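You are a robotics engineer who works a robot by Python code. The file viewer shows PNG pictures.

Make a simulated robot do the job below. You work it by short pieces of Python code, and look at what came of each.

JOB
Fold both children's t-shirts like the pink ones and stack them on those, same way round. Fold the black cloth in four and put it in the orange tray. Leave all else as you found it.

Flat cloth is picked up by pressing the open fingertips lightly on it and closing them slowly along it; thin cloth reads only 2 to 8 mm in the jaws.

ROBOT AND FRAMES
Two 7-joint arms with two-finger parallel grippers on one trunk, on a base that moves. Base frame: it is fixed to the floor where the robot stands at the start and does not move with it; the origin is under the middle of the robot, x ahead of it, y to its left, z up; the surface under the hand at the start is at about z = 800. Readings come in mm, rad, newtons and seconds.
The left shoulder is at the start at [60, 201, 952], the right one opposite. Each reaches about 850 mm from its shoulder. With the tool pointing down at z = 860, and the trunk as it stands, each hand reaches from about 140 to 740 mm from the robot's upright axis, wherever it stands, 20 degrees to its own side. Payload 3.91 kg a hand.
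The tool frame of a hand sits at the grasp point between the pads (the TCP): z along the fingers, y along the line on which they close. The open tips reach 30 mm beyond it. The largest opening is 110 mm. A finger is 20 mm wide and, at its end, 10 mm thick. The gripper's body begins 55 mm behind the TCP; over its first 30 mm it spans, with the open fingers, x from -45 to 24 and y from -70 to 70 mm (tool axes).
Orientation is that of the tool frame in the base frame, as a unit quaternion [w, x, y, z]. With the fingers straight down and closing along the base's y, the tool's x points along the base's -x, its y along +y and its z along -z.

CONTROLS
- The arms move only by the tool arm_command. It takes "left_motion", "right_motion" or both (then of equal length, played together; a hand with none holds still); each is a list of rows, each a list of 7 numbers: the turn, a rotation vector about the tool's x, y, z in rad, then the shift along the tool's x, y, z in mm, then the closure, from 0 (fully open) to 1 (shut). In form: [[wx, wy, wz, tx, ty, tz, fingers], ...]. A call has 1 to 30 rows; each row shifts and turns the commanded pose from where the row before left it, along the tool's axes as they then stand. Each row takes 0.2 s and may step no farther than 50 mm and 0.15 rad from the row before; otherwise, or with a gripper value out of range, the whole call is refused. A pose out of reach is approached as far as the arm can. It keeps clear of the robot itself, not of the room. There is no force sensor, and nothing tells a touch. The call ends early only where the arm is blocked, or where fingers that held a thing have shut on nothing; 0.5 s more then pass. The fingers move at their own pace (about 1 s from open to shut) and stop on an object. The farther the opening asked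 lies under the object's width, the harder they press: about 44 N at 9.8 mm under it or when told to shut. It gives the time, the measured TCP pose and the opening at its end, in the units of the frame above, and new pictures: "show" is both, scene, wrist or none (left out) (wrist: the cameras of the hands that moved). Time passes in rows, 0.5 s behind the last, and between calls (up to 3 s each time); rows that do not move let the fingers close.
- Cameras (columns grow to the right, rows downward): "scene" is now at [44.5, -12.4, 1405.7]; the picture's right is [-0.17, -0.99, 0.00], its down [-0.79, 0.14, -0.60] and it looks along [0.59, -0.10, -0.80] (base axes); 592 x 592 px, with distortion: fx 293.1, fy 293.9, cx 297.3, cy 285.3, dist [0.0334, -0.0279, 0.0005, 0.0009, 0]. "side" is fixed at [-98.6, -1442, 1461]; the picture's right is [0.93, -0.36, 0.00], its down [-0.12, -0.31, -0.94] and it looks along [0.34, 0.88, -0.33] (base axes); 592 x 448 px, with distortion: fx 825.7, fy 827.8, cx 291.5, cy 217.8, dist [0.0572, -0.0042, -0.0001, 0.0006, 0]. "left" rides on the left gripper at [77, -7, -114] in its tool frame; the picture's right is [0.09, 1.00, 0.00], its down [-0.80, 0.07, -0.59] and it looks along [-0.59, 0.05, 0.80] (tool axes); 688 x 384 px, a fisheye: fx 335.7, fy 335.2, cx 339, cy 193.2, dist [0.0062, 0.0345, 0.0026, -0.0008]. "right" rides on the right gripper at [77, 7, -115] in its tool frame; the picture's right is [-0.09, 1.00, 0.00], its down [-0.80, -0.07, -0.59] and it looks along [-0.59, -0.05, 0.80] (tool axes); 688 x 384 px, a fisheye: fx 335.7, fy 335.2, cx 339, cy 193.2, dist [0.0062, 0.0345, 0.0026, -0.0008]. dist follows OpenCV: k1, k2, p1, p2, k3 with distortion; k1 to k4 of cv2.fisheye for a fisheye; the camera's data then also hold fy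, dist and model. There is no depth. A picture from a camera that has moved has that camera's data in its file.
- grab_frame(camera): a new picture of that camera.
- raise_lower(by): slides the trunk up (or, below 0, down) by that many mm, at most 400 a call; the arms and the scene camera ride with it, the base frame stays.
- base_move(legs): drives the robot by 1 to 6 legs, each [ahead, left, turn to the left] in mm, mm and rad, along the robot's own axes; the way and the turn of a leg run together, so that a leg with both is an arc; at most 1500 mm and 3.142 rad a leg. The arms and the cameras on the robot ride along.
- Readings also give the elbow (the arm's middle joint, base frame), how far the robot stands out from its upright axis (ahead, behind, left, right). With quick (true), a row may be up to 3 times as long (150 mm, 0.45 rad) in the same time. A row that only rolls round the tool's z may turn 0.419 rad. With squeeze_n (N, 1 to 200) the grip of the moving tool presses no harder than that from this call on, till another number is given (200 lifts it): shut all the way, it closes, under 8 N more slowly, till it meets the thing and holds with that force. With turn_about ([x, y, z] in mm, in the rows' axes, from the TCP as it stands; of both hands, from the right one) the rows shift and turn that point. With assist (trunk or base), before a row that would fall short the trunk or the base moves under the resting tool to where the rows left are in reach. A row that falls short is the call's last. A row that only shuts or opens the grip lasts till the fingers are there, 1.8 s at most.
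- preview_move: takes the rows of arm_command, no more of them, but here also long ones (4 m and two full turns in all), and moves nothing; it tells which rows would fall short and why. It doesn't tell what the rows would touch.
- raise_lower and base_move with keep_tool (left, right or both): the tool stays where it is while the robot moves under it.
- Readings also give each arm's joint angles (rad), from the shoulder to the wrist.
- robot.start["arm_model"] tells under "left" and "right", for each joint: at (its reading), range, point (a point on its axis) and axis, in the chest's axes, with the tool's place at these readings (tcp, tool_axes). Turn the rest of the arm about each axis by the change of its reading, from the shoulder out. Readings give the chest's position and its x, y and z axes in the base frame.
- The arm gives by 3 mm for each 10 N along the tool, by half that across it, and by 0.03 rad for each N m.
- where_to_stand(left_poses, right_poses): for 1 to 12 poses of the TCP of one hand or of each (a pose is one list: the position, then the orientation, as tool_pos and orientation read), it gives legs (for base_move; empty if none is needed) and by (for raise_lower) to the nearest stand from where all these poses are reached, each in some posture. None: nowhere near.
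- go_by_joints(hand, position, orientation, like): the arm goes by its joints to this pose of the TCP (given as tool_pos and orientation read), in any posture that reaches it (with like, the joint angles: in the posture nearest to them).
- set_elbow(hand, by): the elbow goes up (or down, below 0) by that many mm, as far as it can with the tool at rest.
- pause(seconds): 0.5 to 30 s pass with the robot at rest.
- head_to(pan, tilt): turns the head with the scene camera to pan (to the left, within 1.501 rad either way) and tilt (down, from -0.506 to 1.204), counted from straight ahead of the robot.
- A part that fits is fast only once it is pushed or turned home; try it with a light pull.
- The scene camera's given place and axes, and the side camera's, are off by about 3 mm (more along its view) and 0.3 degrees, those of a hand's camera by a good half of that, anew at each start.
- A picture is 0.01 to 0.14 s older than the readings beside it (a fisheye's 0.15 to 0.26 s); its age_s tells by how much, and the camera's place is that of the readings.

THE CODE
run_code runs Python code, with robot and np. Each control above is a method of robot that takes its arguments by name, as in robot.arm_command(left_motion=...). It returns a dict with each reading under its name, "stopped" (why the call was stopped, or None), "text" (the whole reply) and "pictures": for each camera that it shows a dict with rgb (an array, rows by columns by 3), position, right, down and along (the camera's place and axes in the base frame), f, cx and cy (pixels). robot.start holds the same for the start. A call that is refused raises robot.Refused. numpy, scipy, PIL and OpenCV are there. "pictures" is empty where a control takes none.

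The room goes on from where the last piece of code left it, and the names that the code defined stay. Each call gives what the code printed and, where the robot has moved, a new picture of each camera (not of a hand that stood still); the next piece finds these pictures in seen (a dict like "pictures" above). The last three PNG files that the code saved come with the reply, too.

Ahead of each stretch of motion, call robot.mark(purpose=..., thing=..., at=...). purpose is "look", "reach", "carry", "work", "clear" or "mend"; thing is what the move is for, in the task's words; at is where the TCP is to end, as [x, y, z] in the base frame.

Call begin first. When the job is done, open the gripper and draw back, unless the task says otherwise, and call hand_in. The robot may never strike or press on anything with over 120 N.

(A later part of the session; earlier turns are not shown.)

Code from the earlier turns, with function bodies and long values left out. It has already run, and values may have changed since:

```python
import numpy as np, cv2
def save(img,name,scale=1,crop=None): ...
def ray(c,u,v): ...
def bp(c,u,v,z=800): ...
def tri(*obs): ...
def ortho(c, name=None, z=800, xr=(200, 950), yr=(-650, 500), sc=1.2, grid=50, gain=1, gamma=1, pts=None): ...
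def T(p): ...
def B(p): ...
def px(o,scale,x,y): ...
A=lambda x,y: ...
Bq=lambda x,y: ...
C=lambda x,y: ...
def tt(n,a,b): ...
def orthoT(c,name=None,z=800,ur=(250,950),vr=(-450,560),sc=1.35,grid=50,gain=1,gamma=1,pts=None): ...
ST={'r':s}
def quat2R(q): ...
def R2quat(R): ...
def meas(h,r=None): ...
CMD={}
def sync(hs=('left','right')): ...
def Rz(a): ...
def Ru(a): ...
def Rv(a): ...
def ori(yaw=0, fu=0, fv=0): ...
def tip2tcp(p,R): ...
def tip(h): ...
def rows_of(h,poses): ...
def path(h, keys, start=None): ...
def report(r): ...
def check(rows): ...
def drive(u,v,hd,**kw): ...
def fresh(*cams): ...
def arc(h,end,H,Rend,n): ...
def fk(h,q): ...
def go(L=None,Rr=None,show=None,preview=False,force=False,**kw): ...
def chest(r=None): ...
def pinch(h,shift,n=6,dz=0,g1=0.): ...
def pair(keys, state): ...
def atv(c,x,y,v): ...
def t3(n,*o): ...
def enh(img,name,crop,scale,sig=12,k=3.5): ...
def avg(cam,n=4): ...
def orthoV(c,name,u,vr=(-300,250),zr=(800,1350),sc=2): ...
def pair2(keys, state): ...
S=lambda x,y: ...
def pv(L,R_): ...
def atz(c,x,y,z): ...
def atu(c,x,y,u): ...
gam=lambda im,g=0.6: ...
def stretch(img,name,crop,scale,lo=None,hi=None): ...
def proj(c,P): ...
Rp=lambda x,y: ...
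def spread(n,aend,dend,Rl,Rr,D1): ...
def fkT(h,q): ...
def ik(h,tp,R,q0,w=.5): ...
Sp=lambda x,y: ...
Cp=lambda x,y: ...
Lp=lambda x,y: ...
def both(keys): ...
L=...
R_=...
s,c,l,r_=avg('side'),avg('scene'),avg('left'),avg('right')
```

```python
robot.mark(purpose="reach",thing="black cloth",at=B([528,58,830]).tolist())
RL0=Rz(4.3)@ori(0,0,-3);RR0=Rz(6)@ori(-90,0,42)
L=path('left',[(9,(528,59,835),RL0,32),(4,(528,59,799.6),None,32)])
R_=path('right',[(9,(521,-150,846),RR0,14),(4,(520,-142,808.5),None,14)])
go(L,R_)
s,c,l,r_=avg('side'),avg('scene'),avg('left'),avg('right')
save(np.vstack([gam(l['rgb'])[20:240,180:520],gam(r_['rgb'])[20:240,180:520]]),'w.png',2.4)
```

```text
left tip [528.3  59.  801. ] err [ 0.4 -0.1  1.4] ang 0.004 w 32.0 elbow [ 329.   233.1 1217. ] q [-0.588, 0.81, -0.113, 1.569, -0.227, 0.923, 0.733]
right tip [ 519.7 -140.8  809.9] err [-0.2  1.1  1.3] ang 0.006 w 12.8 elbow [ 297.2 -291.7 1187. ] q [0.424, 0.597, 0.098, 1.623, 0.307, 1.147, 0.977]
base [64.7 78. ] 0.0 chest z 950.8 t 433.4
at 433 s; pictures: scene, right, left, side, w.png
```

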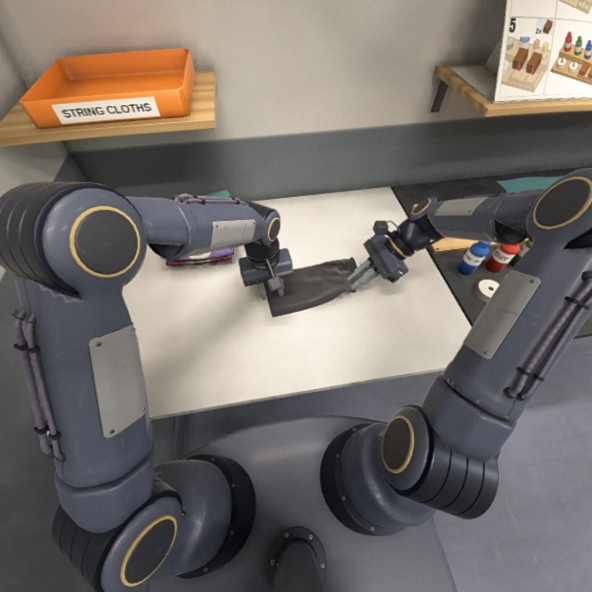

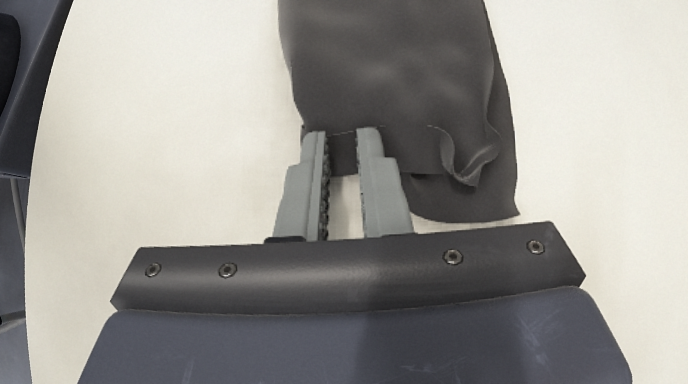

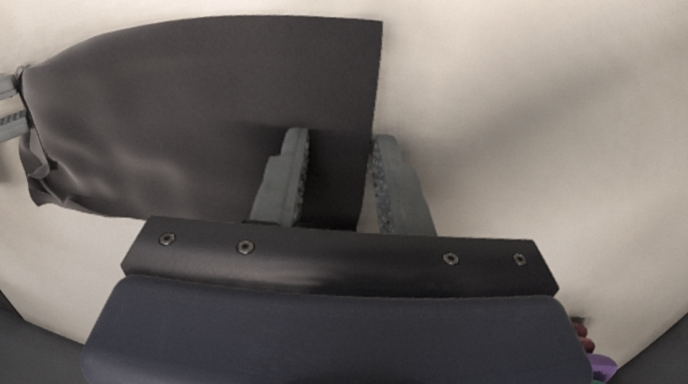

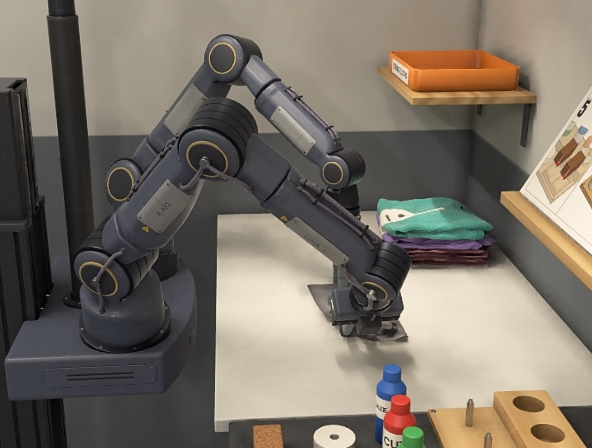

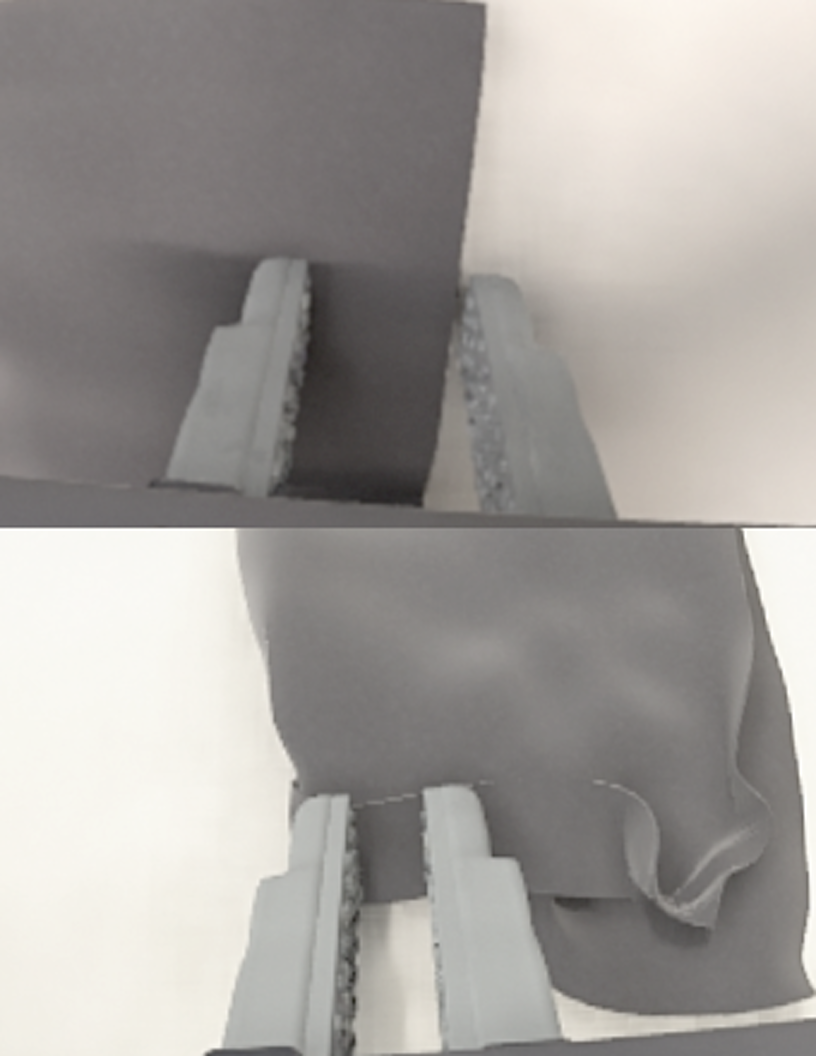

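```python
r=go(pinch('left',Rz(4.3)@[0,-14,0],n=7,dz=-.4))
l0=avg('left');save(gam(l0['rgb'])[0:240,180:520],'w.png',2.4)
if r['left_gripper_width']>=1.5:
    robot.mark(purpose="work",thing="black cloth",at=B([553,-138,862]).tolist())
    L=path('left',[(3,(531,34,830),None,0),(6,(540,-42,876),Rz(7)@ori(0,0,2),0)])
    go(L)
    s,c,l,r_=avg('side'),avg('scene'),avg('left'),avg('right')
    save(gam(l['rgb']),'l.png',2.4,(150,0,520,240))
```

```text
left tip [529.3  45.1 800.9] err [0.3 0.1 1.7] ang 0.002 w 5.6 elbow [ 330.3  225.1 1214. ] q [-0.607, 0.833, -0.11, 1.541, -0.222, 0.929, 0.752]
right tip [ 519.9 -141.   809.8] err [-0.   0.9  1.2] ang 0.005 w 13.2 elbow [ 297.2 -291.7 1187. ] q [0.424, 0.597, 0.098, 1.623, 0.307, 1.147, 0.977]
base [64.7 78. ] 0.0 chest z 950.6 t 435.3
left tip [540.3 -42.2 875.9] err [ 0.3 -0.2 -0.1] ang 0.002 w 2.8 elbow [ 324.   160.8 1196. ] q [-0.778, 0.976, -0.112, 1.105, -0.204, 1.323, 0.902]
right tip [ 520.  -140.9  809.7] err [0.  1.  1.1] ang 0.005 w 12.8 elbow [ 297.2 -291.7 1187. ] q [0.424, 0.595, 0.098, 1.623, 0.307, 1.145, 0.979]
base [64.7 78. ] 0.0 chest z 950.6 t 437.7
at 438 s; pictures: scene, left, side, w.png, l.png
```

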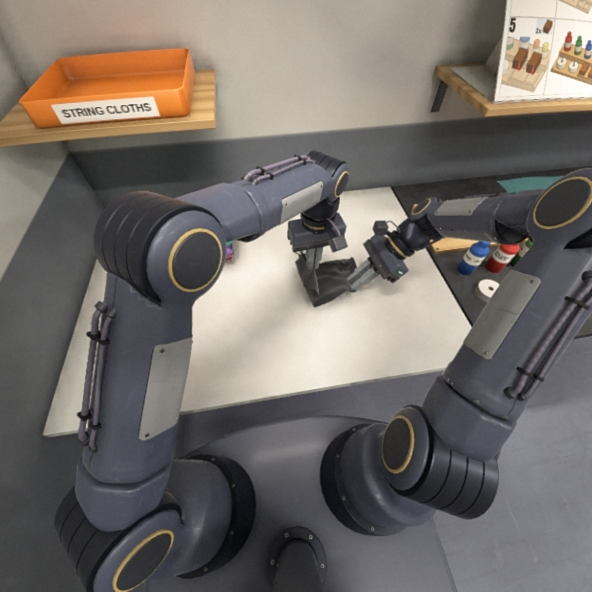

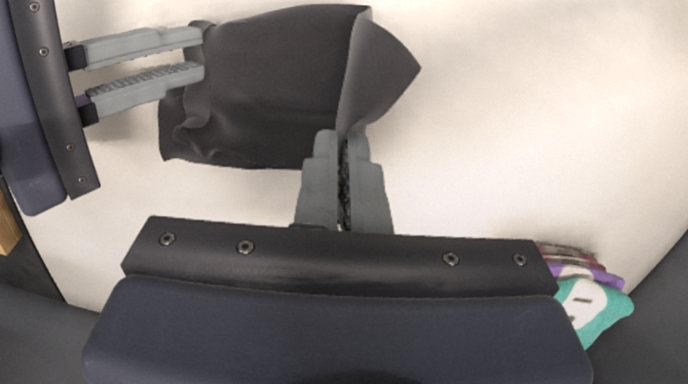

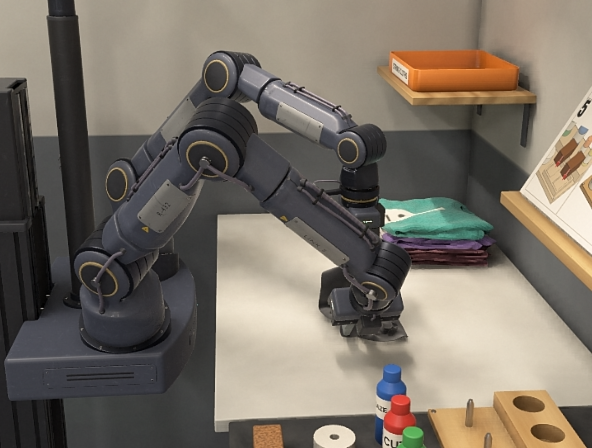

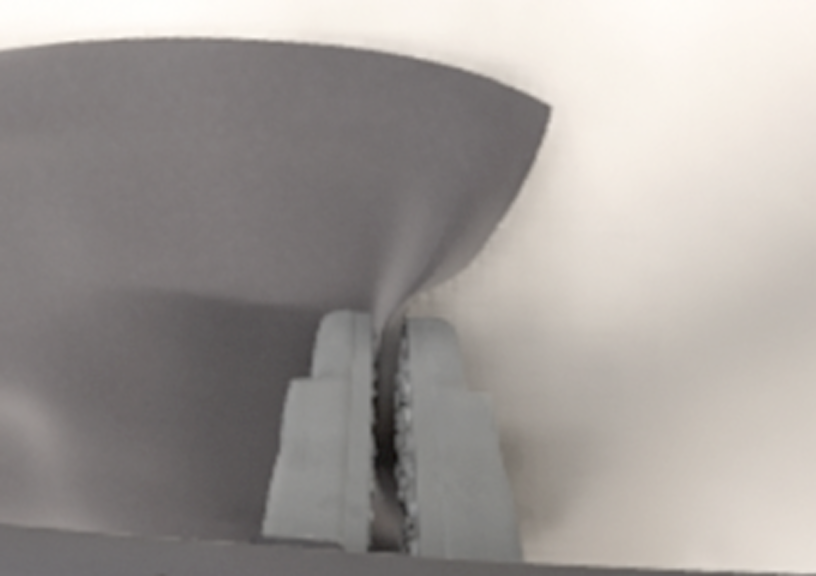

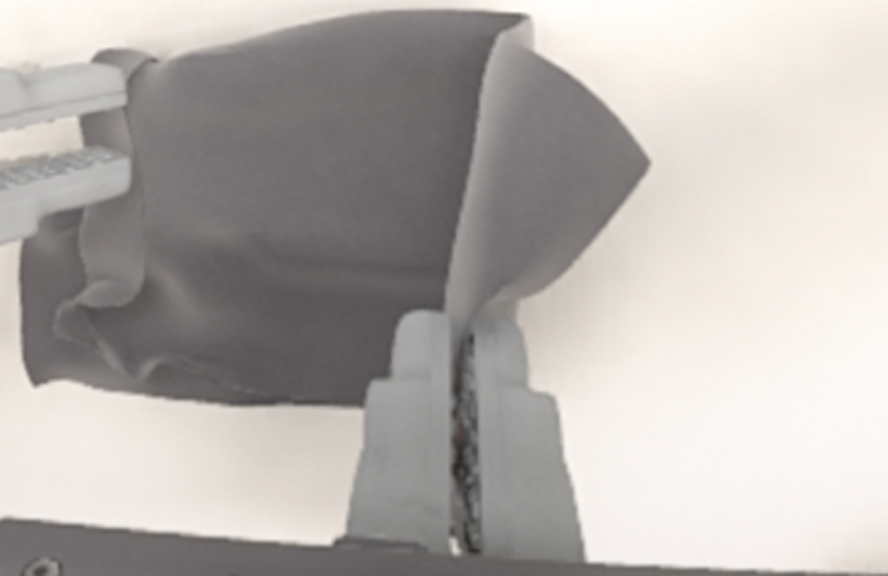

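```python
zr=CMD['right'][1][:,2];pr=tip('right')
R_=path('right',[(2,pr+[0,-6,16],None,14),(4,pr-zr*120+[0,-10,10],None,20),(5,(500,-285,935),Rz(6)@ori(-90,0,25),20)])
L=path('left',[(2,(541,-48,876),None,0),(4,(547,-92,864),Rz(9)@ori(0,0,6),0),(5,(552,-131,834),Rz(10.5)@ori(0,0,8),0)])
go(L,R_)
s,c,l,r_=avg('side'),avg('scene'),avg('left'),avg('right')
save(gam(l['rgb']),'l.png',2.4,(180,0,550,240))
save(gam(r_['rgb']),'r.png',4,(230,0,480,160))
stretch(c['rgb'],'c.png',(285,235,385,320),10,30,120)
```

```text
left tip [ 551.4 -131.3  833.4] err [-0.7 -0.2 -0.6] ang 0.005 w 2.8 elbow [ 345.4   69.1 1095. ] q [-0.845, 1.384, -0.126, 0.531, -0.192, 1.595, 1.018]
right tip [ 500.2 -283.9  934.8] err [ 0.3  1.  -0.3] ang 0.006 w 20.0 elbow [ 227.9 -275.4 1234. ] q [0.428, 0.344, -0.002, 1.365, 0.061, 1.51, 1.038]
base [64.7 78. ] 0.0 chest z 950.6 t 440.4
at 440 s; pictures: scene, right, left, side, l.png, r.png, c.png
```

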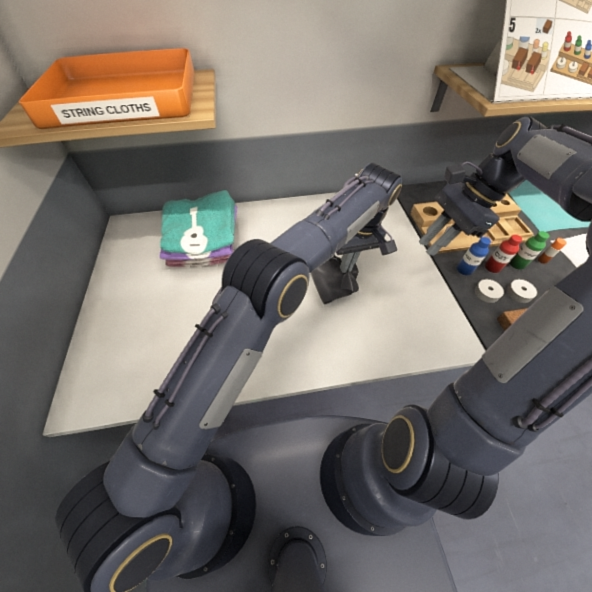

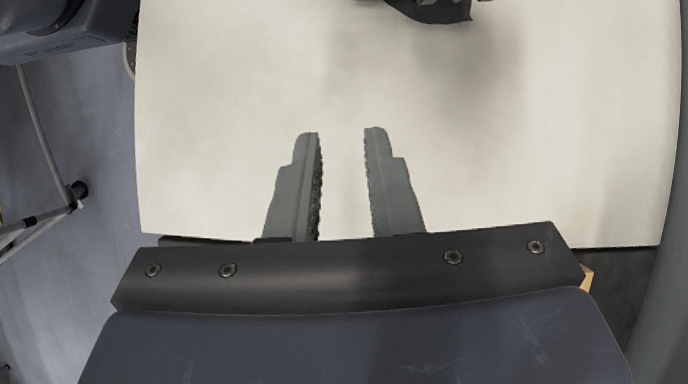

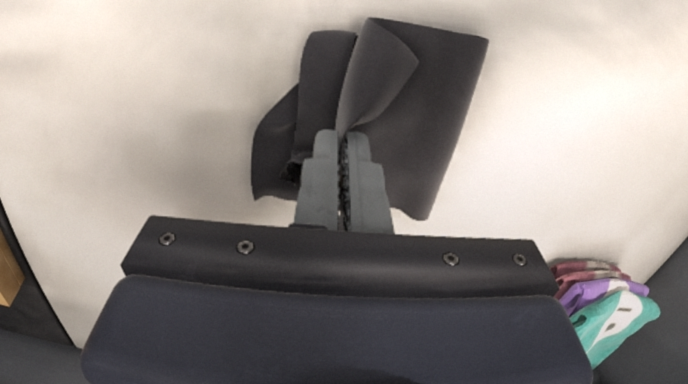

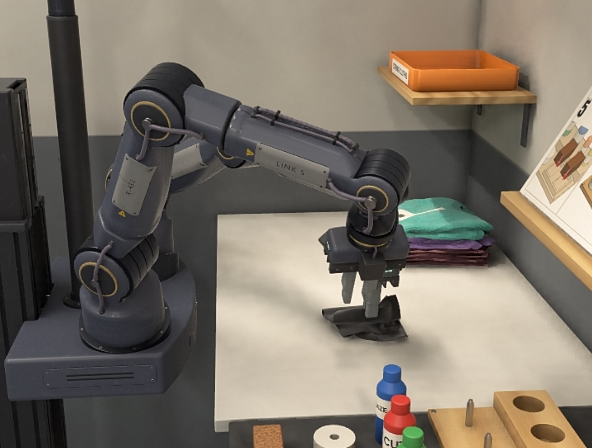

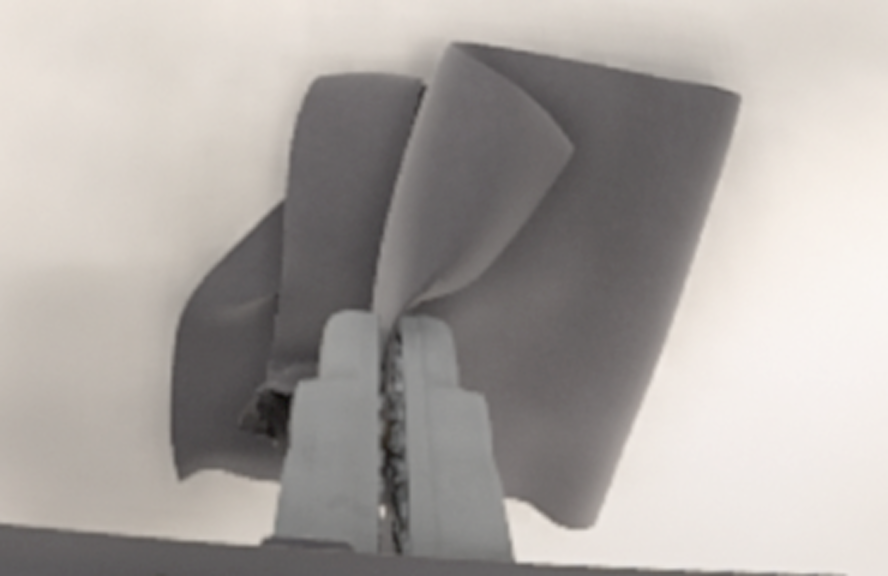

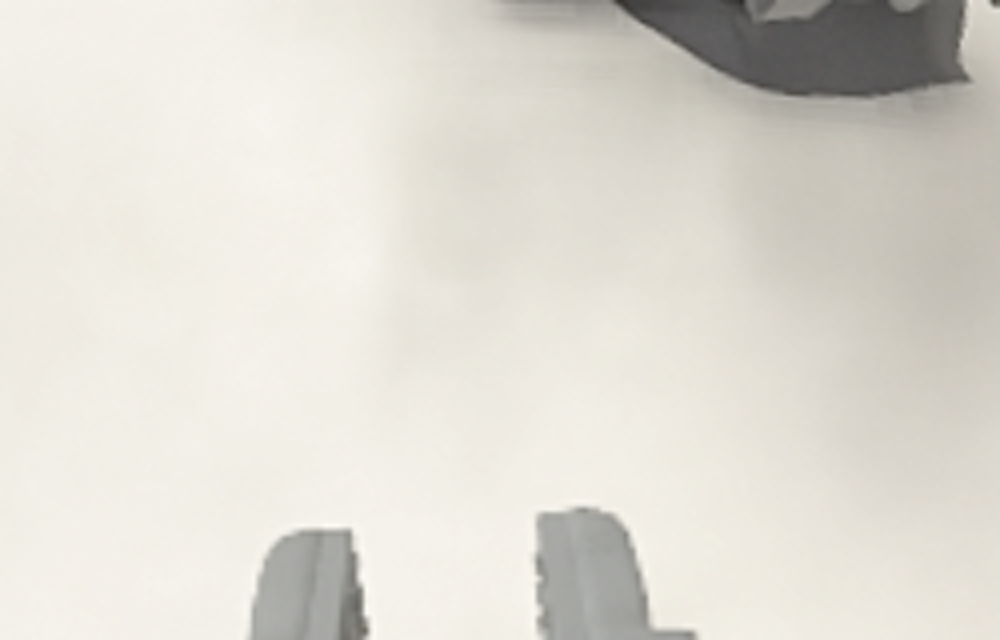

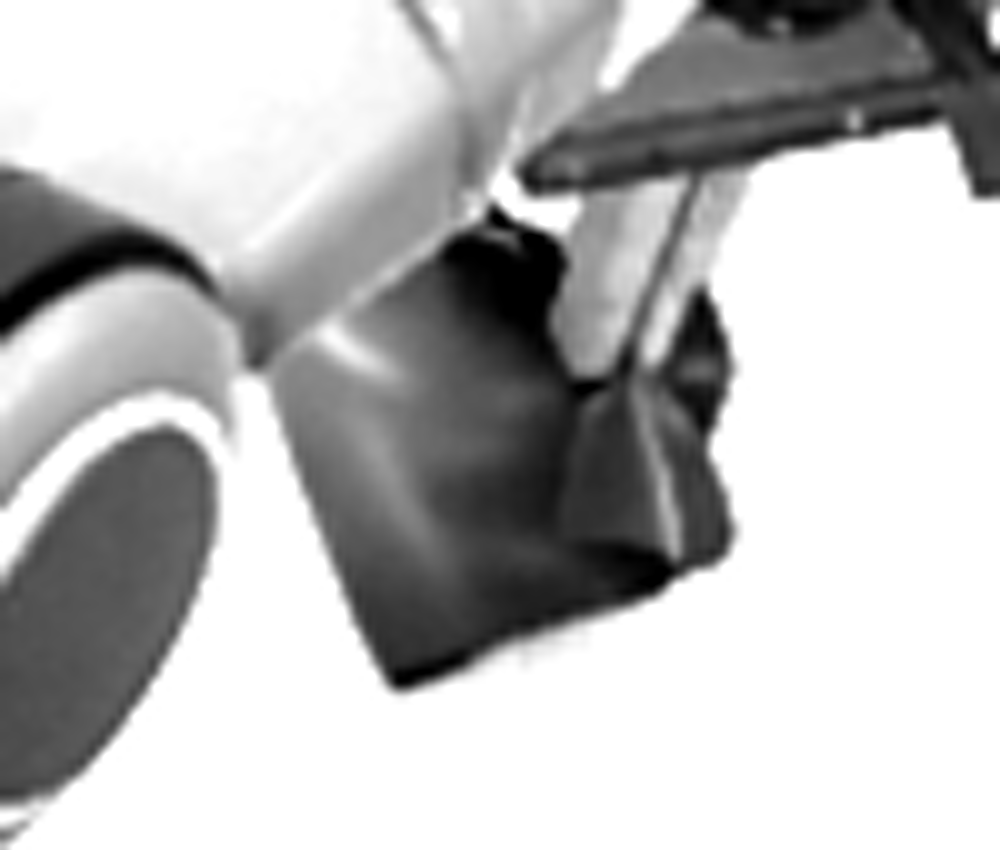

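```python
t3('fold near',(l,488,40),(c,325,304))
t3('ear',(l,419,62),(c,341,288.5))
t3('ear hinge',(l,369,18),(c,352.5,291.5))
print('fold far',T(bp(l,426,219,808)),'bottom end',T(bp(l,254,199,805)),T(bp(l,253,135,803)),T(bp(l,311,32,810)))
```

```text
fold near [479.3 -65.4 811.2] [2.3, 2.3]
ear [ 501.1 -108.8  833.4] [1.3, 1.3]
ear hinge [ 489.8 -135.3  828.9] [0.4, 0.4]
fold far [610.3 -45.7 808. ] bottom end [ 614.3 -167.4  805. ] [ 569.9 -173.8  803. ] [ 505.2 -155.6  810. ]
at 440 s; pictures: none, as the robot has not moved
```

```python
robot.mark(purpose="clear",thing="black cloth",at=B([555,-150,855]).tolist())
L=path('left',[(2,(552.5,-136,823),Rz(10)@ori(0,0,6),0),(4,(551.5,-130,826),Rz(10)@ori(0,0,4),56)])
go(L)
s,c,l,r_=avg('side'),avg('scene'),avg('left'),avg('right')
save(gam(l['rgb']),'l.png',2.4,(180,0,550,240))
stretch(s['rgb'],'s.png',(310,280,420,350),10,35,130)
stretch(c['rgb'],'c.png',(285,235,385,320),10,30,120)
```

```text
left tip [ 551.7 -130.2  825.7] err [ 0.3 -0.3 -0.3] ang 0.007 w 55.6 elbow [ 345.9   81.8 1112. ] q [-0.829, 1.323, -0.108, 0.663, -0.176, 1.471, 1.007]
right tip [ 500.4 -284.5  935. ] err [ 0.4  0.3 -0.1] ang 0.008 w 20.0 elbow [ 227.9 -275.4 1233. ] q [0.429, 0.346, -0.002, 1.361, 0.063, 1.513, 1.037]
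base [64.7 78. ] 0.0 chest z 950.6 t 441.9
at 442 s; pictures: scene, left, side, l.png, s.png, c.png
```

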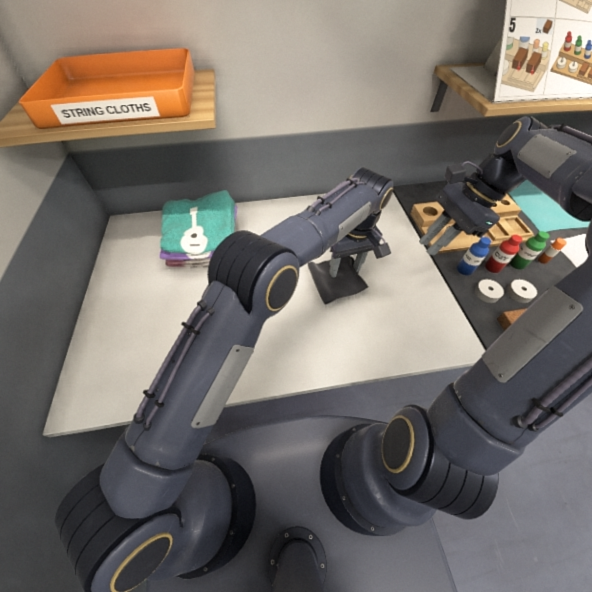

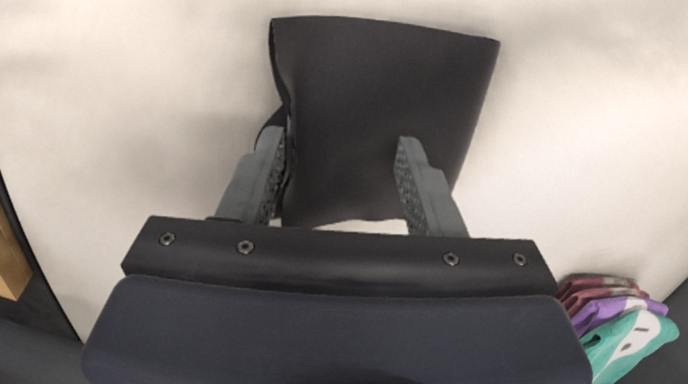

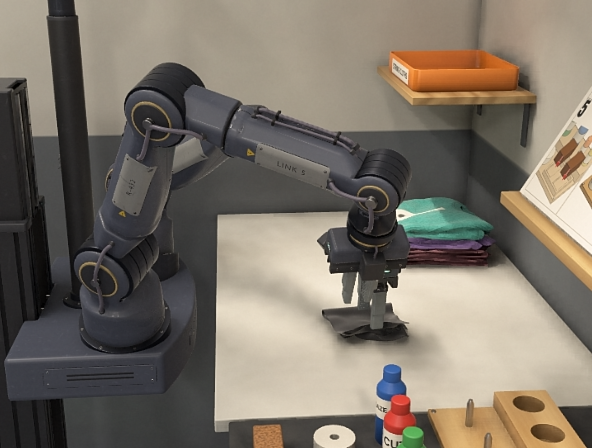

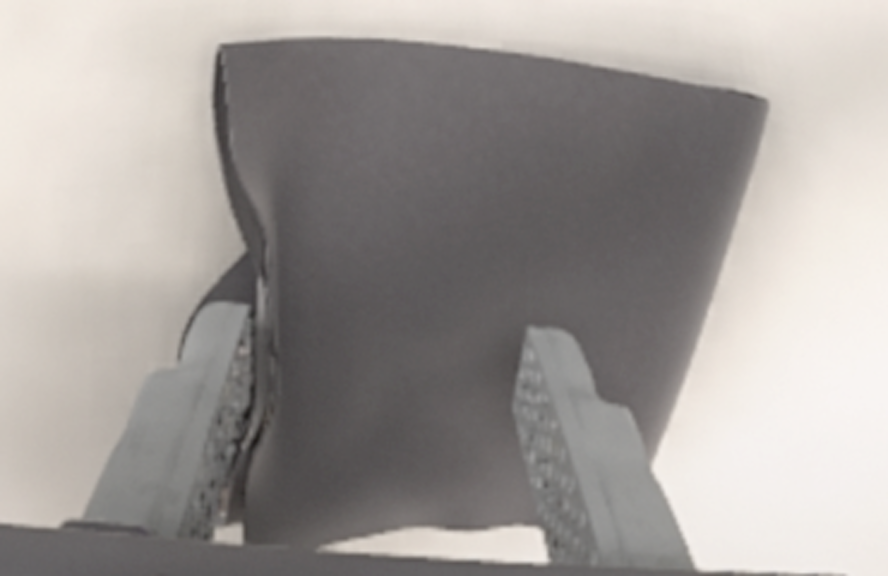

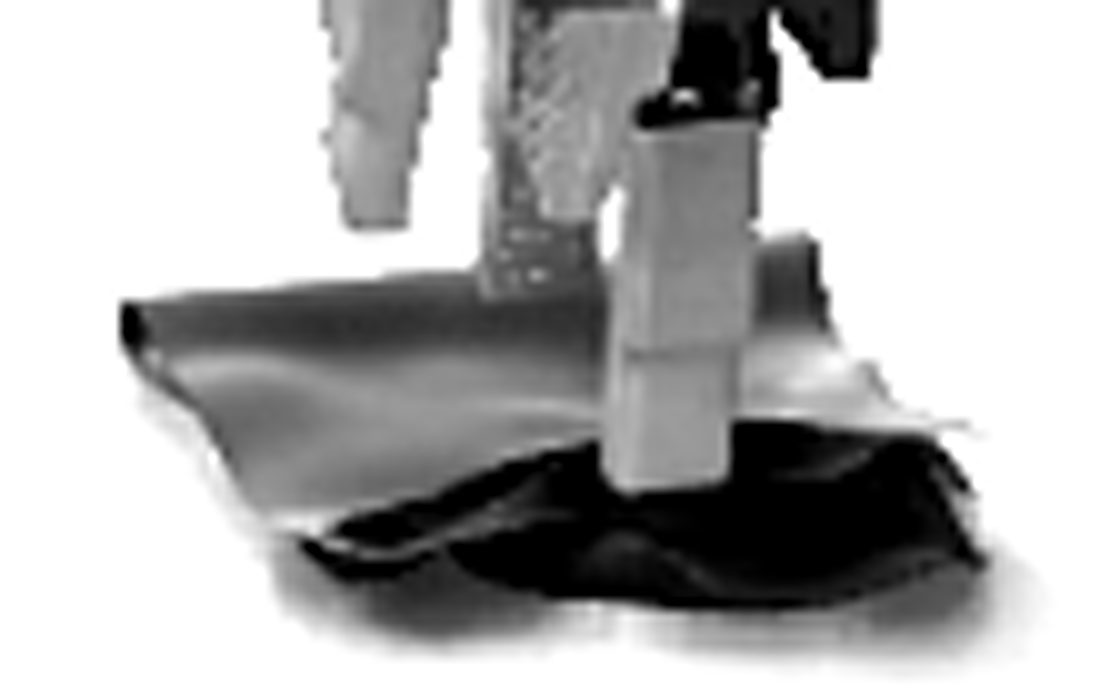

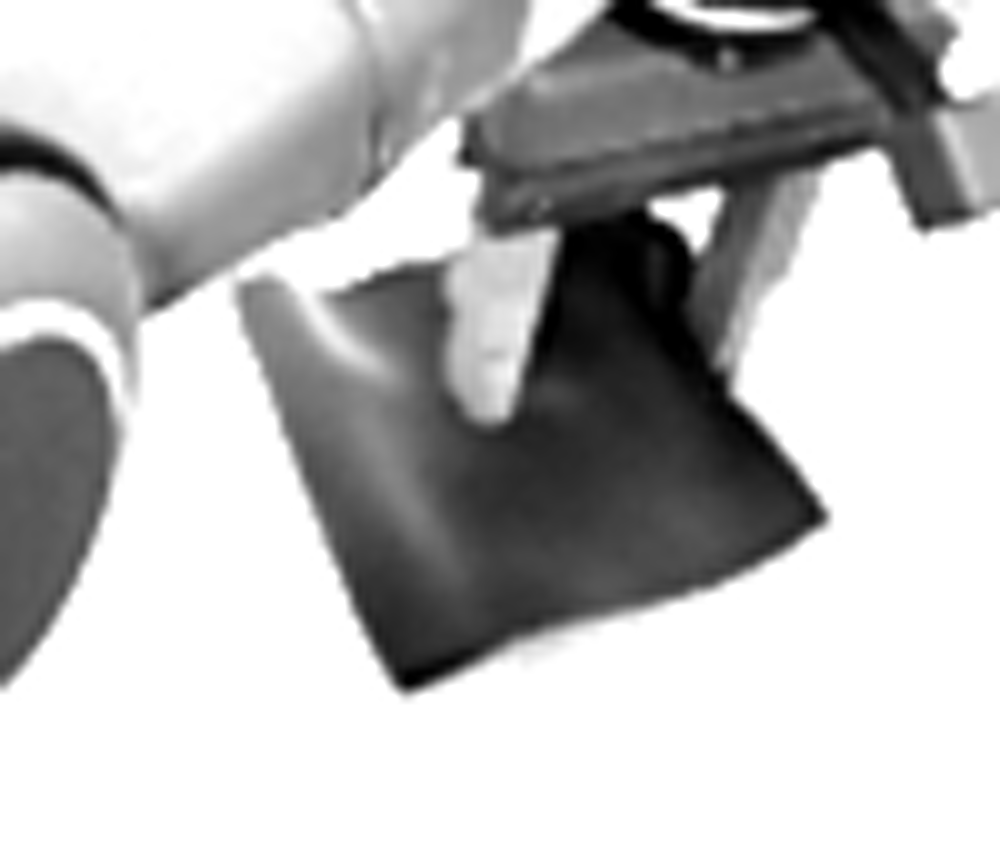

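```python
robot.mark(purpose="reach",thing="black cloth",at=B([545,-70,890]).tolist())
L=path('left',[(3,(553,-138,858),Rz(10)@ori(0,0,2),56),(5,(546,-72,858),Rz(8.3)@ori(0,0,-10),40)])
go(L)
s,c,l,r_=avg('side'),avg('scene'),avg('left'),avg('right')
orthoT(l,'ol.png',z=810,ur=(460,640),vr=(-210,-20),sc=5,grid=10,gamma=.6)
stretch(s['rgb'],'s.png',(310,280,420,350),10,35,130)
```

```text
left tip [545.3 -71.5 857.6] err [-0.7  0.4 -0.3] ang 0.004 w 39.6 elbow [ 331.3  178.5 1198. ] q [-0.717, 0.948, -0.052, 1.211, -0.127, 1.077, 0.89]
right tip [ 500.4 -284.8  934.9] err [ 0.4 -0.  -0.2] ang 0.008 w 20.0 elbow [ 229.1 -276.  1233. ] q [0.429, 0.347, -0.002, 1.36, 0.063, 1.515, 1.035]
base [64.7 78. ] 0.0 chest z 950.6 t 444.0
at 444 s; pictures: scene, left, side, ol.png, s.png
```

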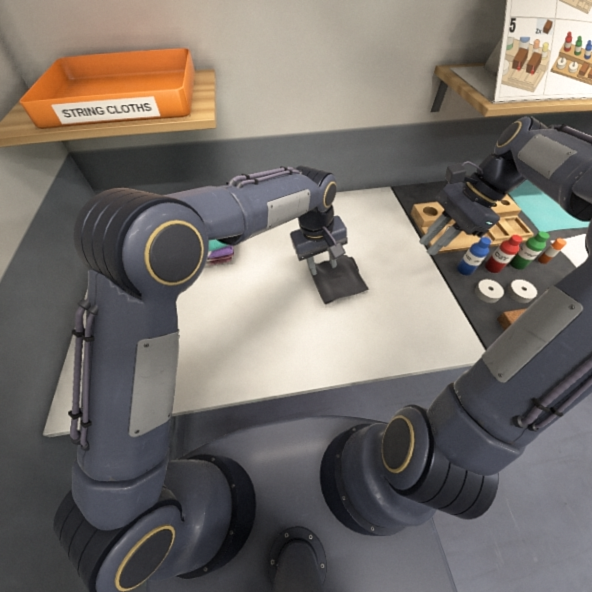

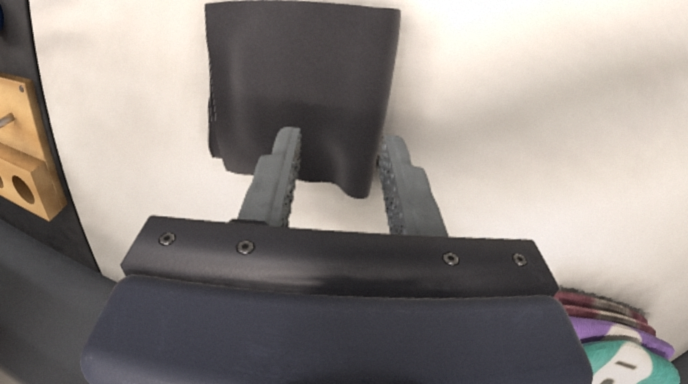

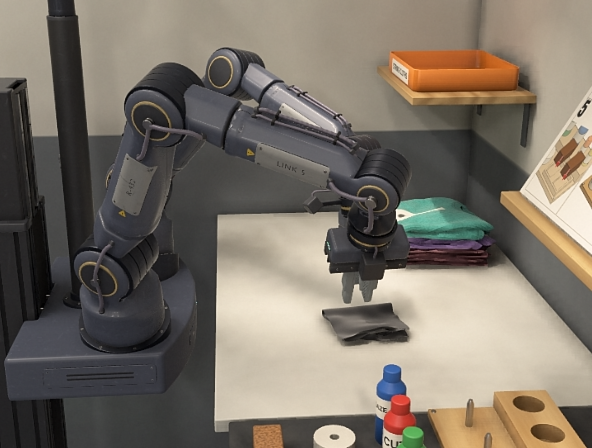

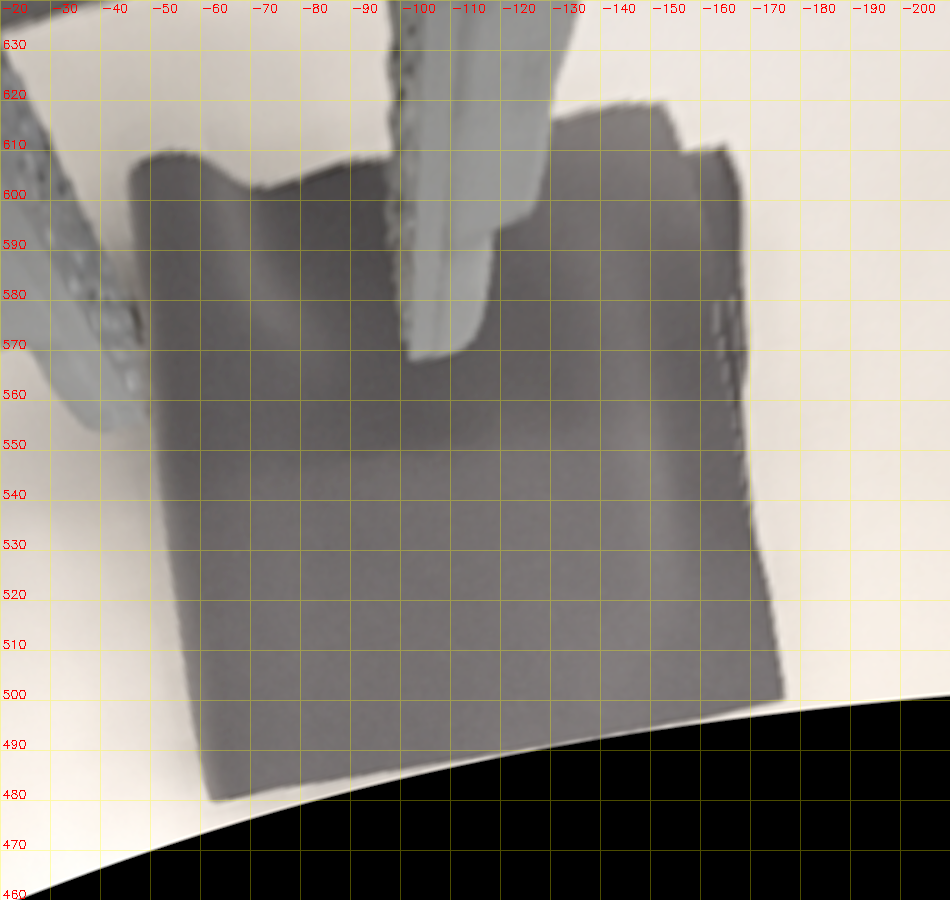

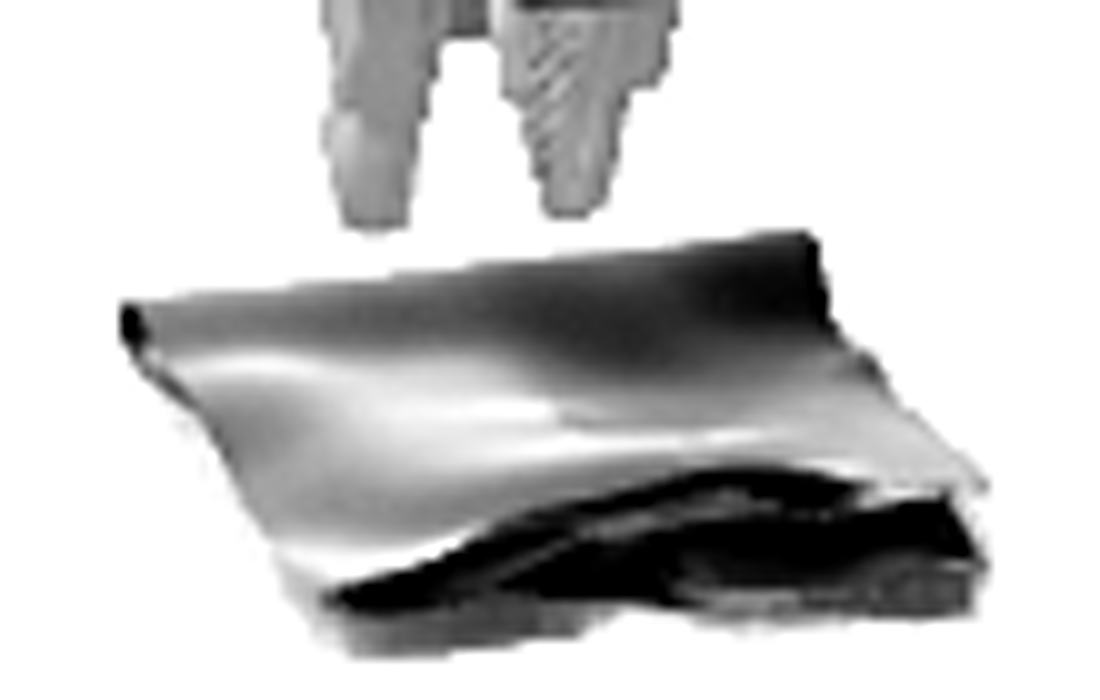

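```python
robot.mark(purpose="reach",thing="black cloth",at=B([548,-75,832]).tolist())
go(path('left',[(3,(546,-66,826),None,36),(3,(546,-66,802.5),None,36)]))
l0=avg('left')
r=go(pinch('left',Rz(8.3)@[0,-15,0],n=7,dz=-2))
l=avg('left');s=avg('side')
save(np.vstack([gam(l0['rgb'])[0:240,180:520],gam(l['rgb'])[0:240,180:520]]),'w.png',2.2)
```

```text
left tip [545.8 -66.  804.5] err [-0.2 -0.1  2.1] ang 0.005 w 36.8 elbow [ 345.6  172.2 1183. ] q [-0.688, 1.007, -0.061, 1.281, -0.133, 0.948, 0.876]
right tip [ 500.2 -284.7  934.9] err [ 0.3  0.1 -0.2] ang 0.008 w 20.0 elbow [ 229.1 -276.  1233. ] q [0.429, 0.347, -0.002, 1.361, 0.063, 1.513, 1.035]
base [64.7 78. ] 0.0 chest z 950.7 t 445.6
left tip [548.4 -81.  803.1] err [ 0.3 -0.1  2.6] ang 0.004 w 7.6 elbow [ 348.5  162.7 1175. ] q [-0.7, 1.042, -0.056, 1.227, -0.126, 0.965, 0.89]
right tip [ 500.3 -284.6  934.9] err [ 0.4  0.2 -0.2] ang 0.008 w 20.0 elbow [ 229.1 -276.  1233. ] q [0.429, 0.347, -0.002, 1.36, 0.063, 1.513, 1.035]
base [64.7 77.9] 0.0 chest z 950.7 t 447.4
at 447 s; pictures: scene, left, side, w.png
```

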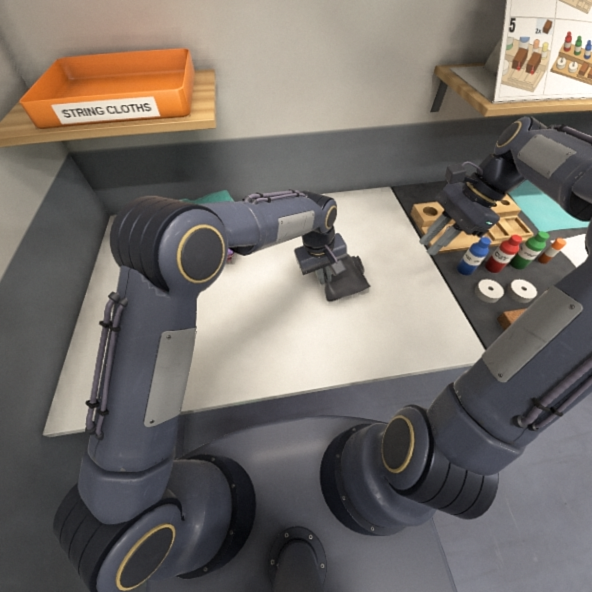

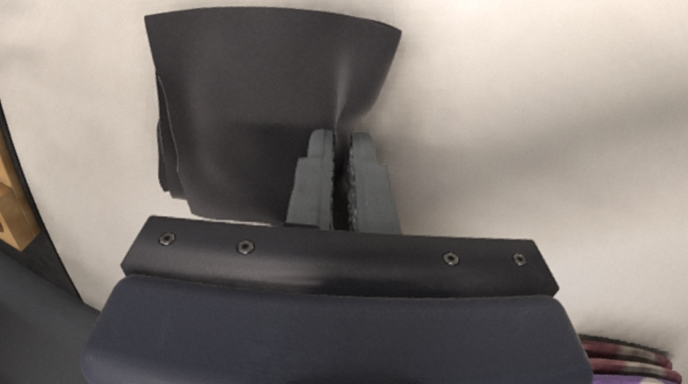

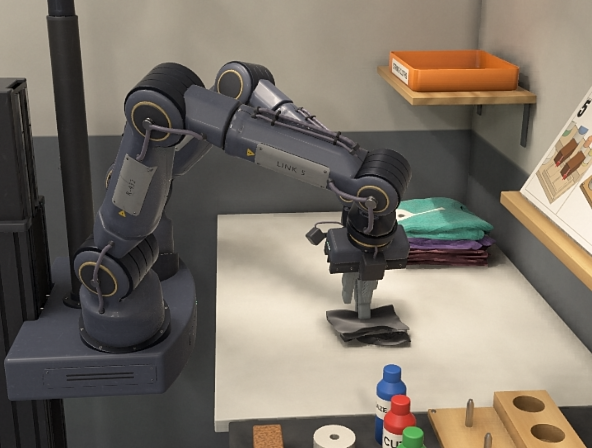

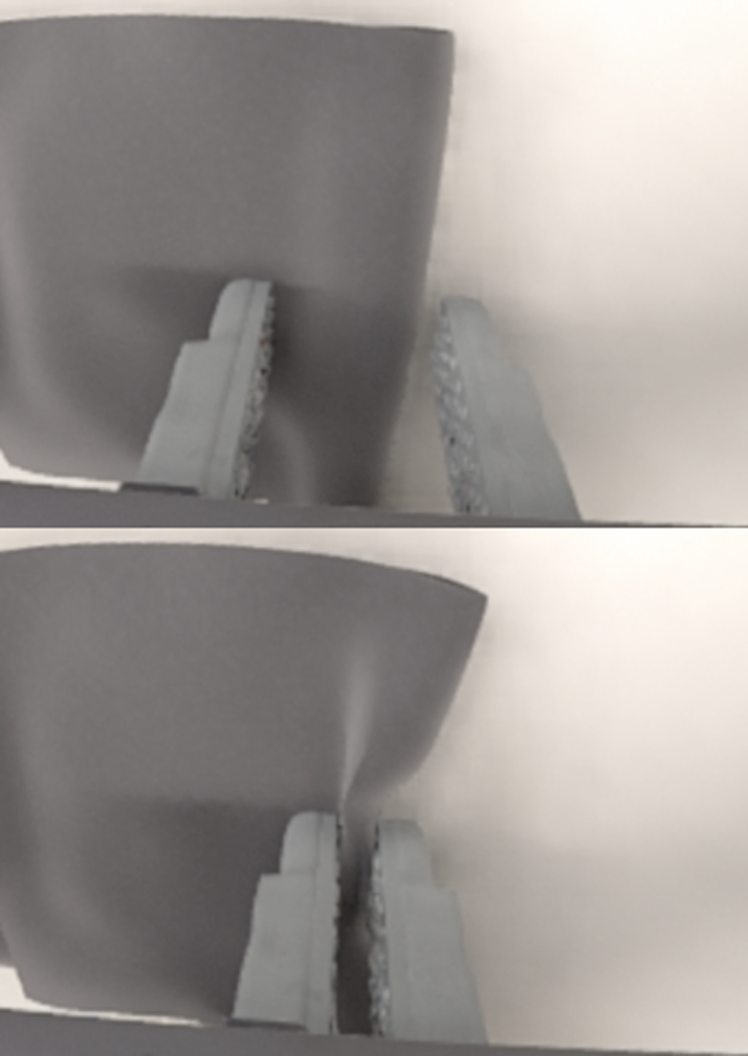

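```python
robot.mark(purpose="carry",thing="black cloth",at=B([720,283,1210]).tolist())
L=path('left',[(3,(550,-95,838),None,0),(6,(540,-70,960),Rz(-10)@ori(0,0,8),0)])
R_=path('right',[(9,(430,-270,935),ori(-70,10,8),34)])
go(L,R_)
s,c,l=fresh('side','scene','left')
save(gam(l['rgb'])[0:240,180:520],'l.png',2.4)
stretch(s['rgb'],'s.png',(305,200,425,330),7,35,130)
```

```text
left tip [539.8 -69.7 960.2] err [-0.1  0.3  0.2] ang 0.004 w 2.8 elbow [ 320.2  127.4 1180. ] q [-0.85, 1.07, -0.082, 0.71, -0.279, 1.702, 0.637]
right tip [ 429.8 -269.   934.6] err [-0.3  1.  -0.5] ang 0.008 w 34.0 elbow [ 102.1 -229.6 1270. ] q [0.37, -0.072, 0.024, 1.885, -0.147, 1.091, 0.902]
base [64.7 78. ] 0.0 chest z 950.6 t 449.6
at 450 s; pictures: scene, right, left, side, l.png, s.png
```

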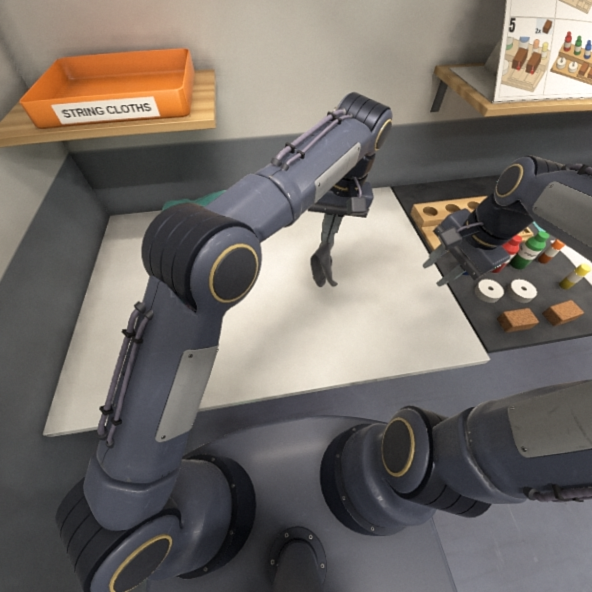

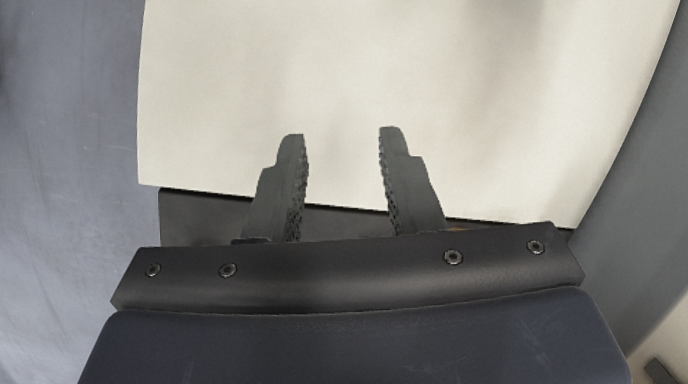

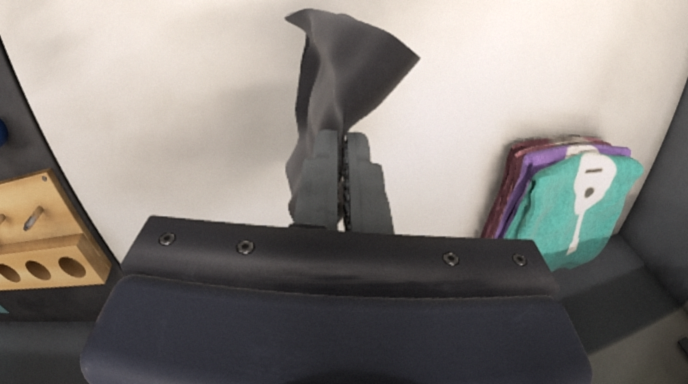

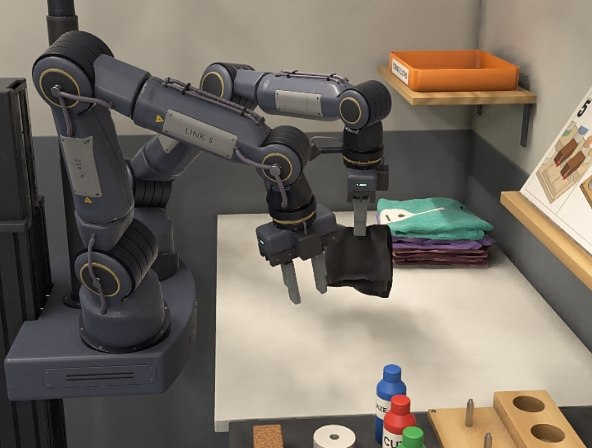

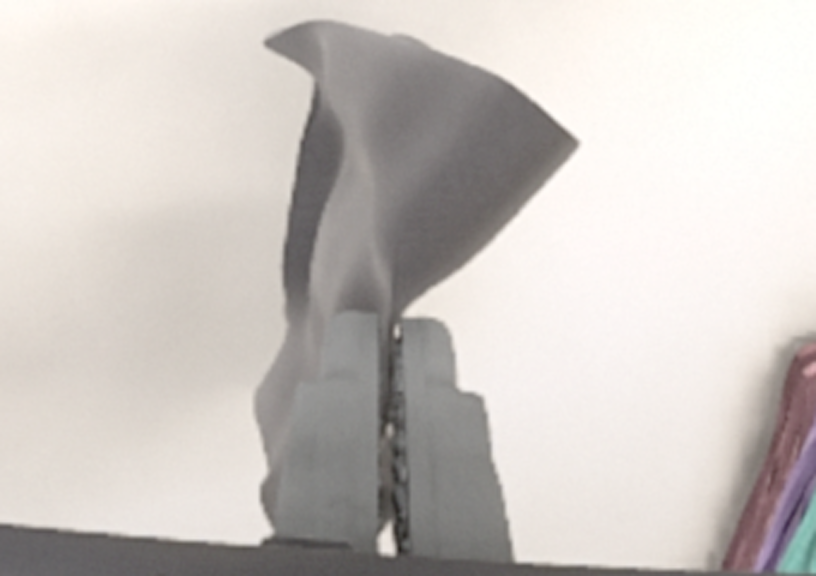

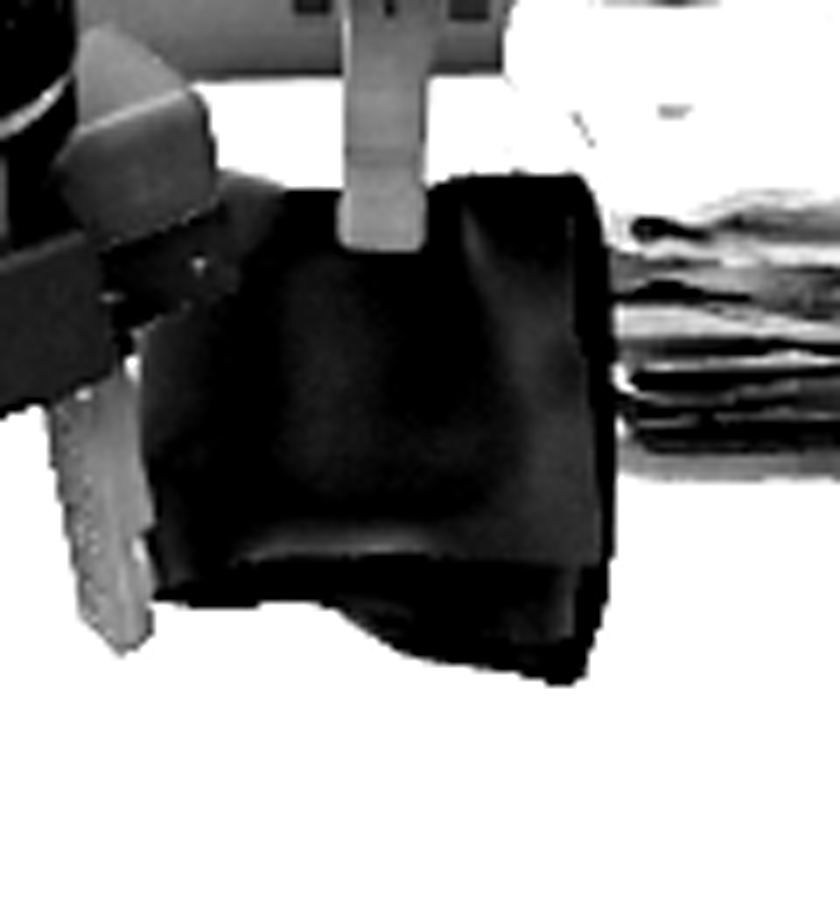

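```python
report(ST['r'])
fresh('scene','side','left')
```

```text
<lambda> (im, g=0.6)
left tip [539.8 -69.7 960.2] err [-0.1  0.3  0.2] ang 0.004 w 2.8 elbow [ 320.2  127.4 1180. ] q [-0.85, 1.07, -0.082, 0.71, -0.279, 1.702, 0.637]
right tip [ 429.8 -269.   934.6] err [-0.3  1.  -0.5] ang 0.008 w 34.0 elbow [ 102.1 -229.6 1270. ] q [0.37, -0.072, 0.024, 1.885, -0.147, 1.091, 0.902]
base [64.7 78. ] 0.0 chest z 950.6 t 449.6
at 451 s; pictures: none, as the robot has not moved
```

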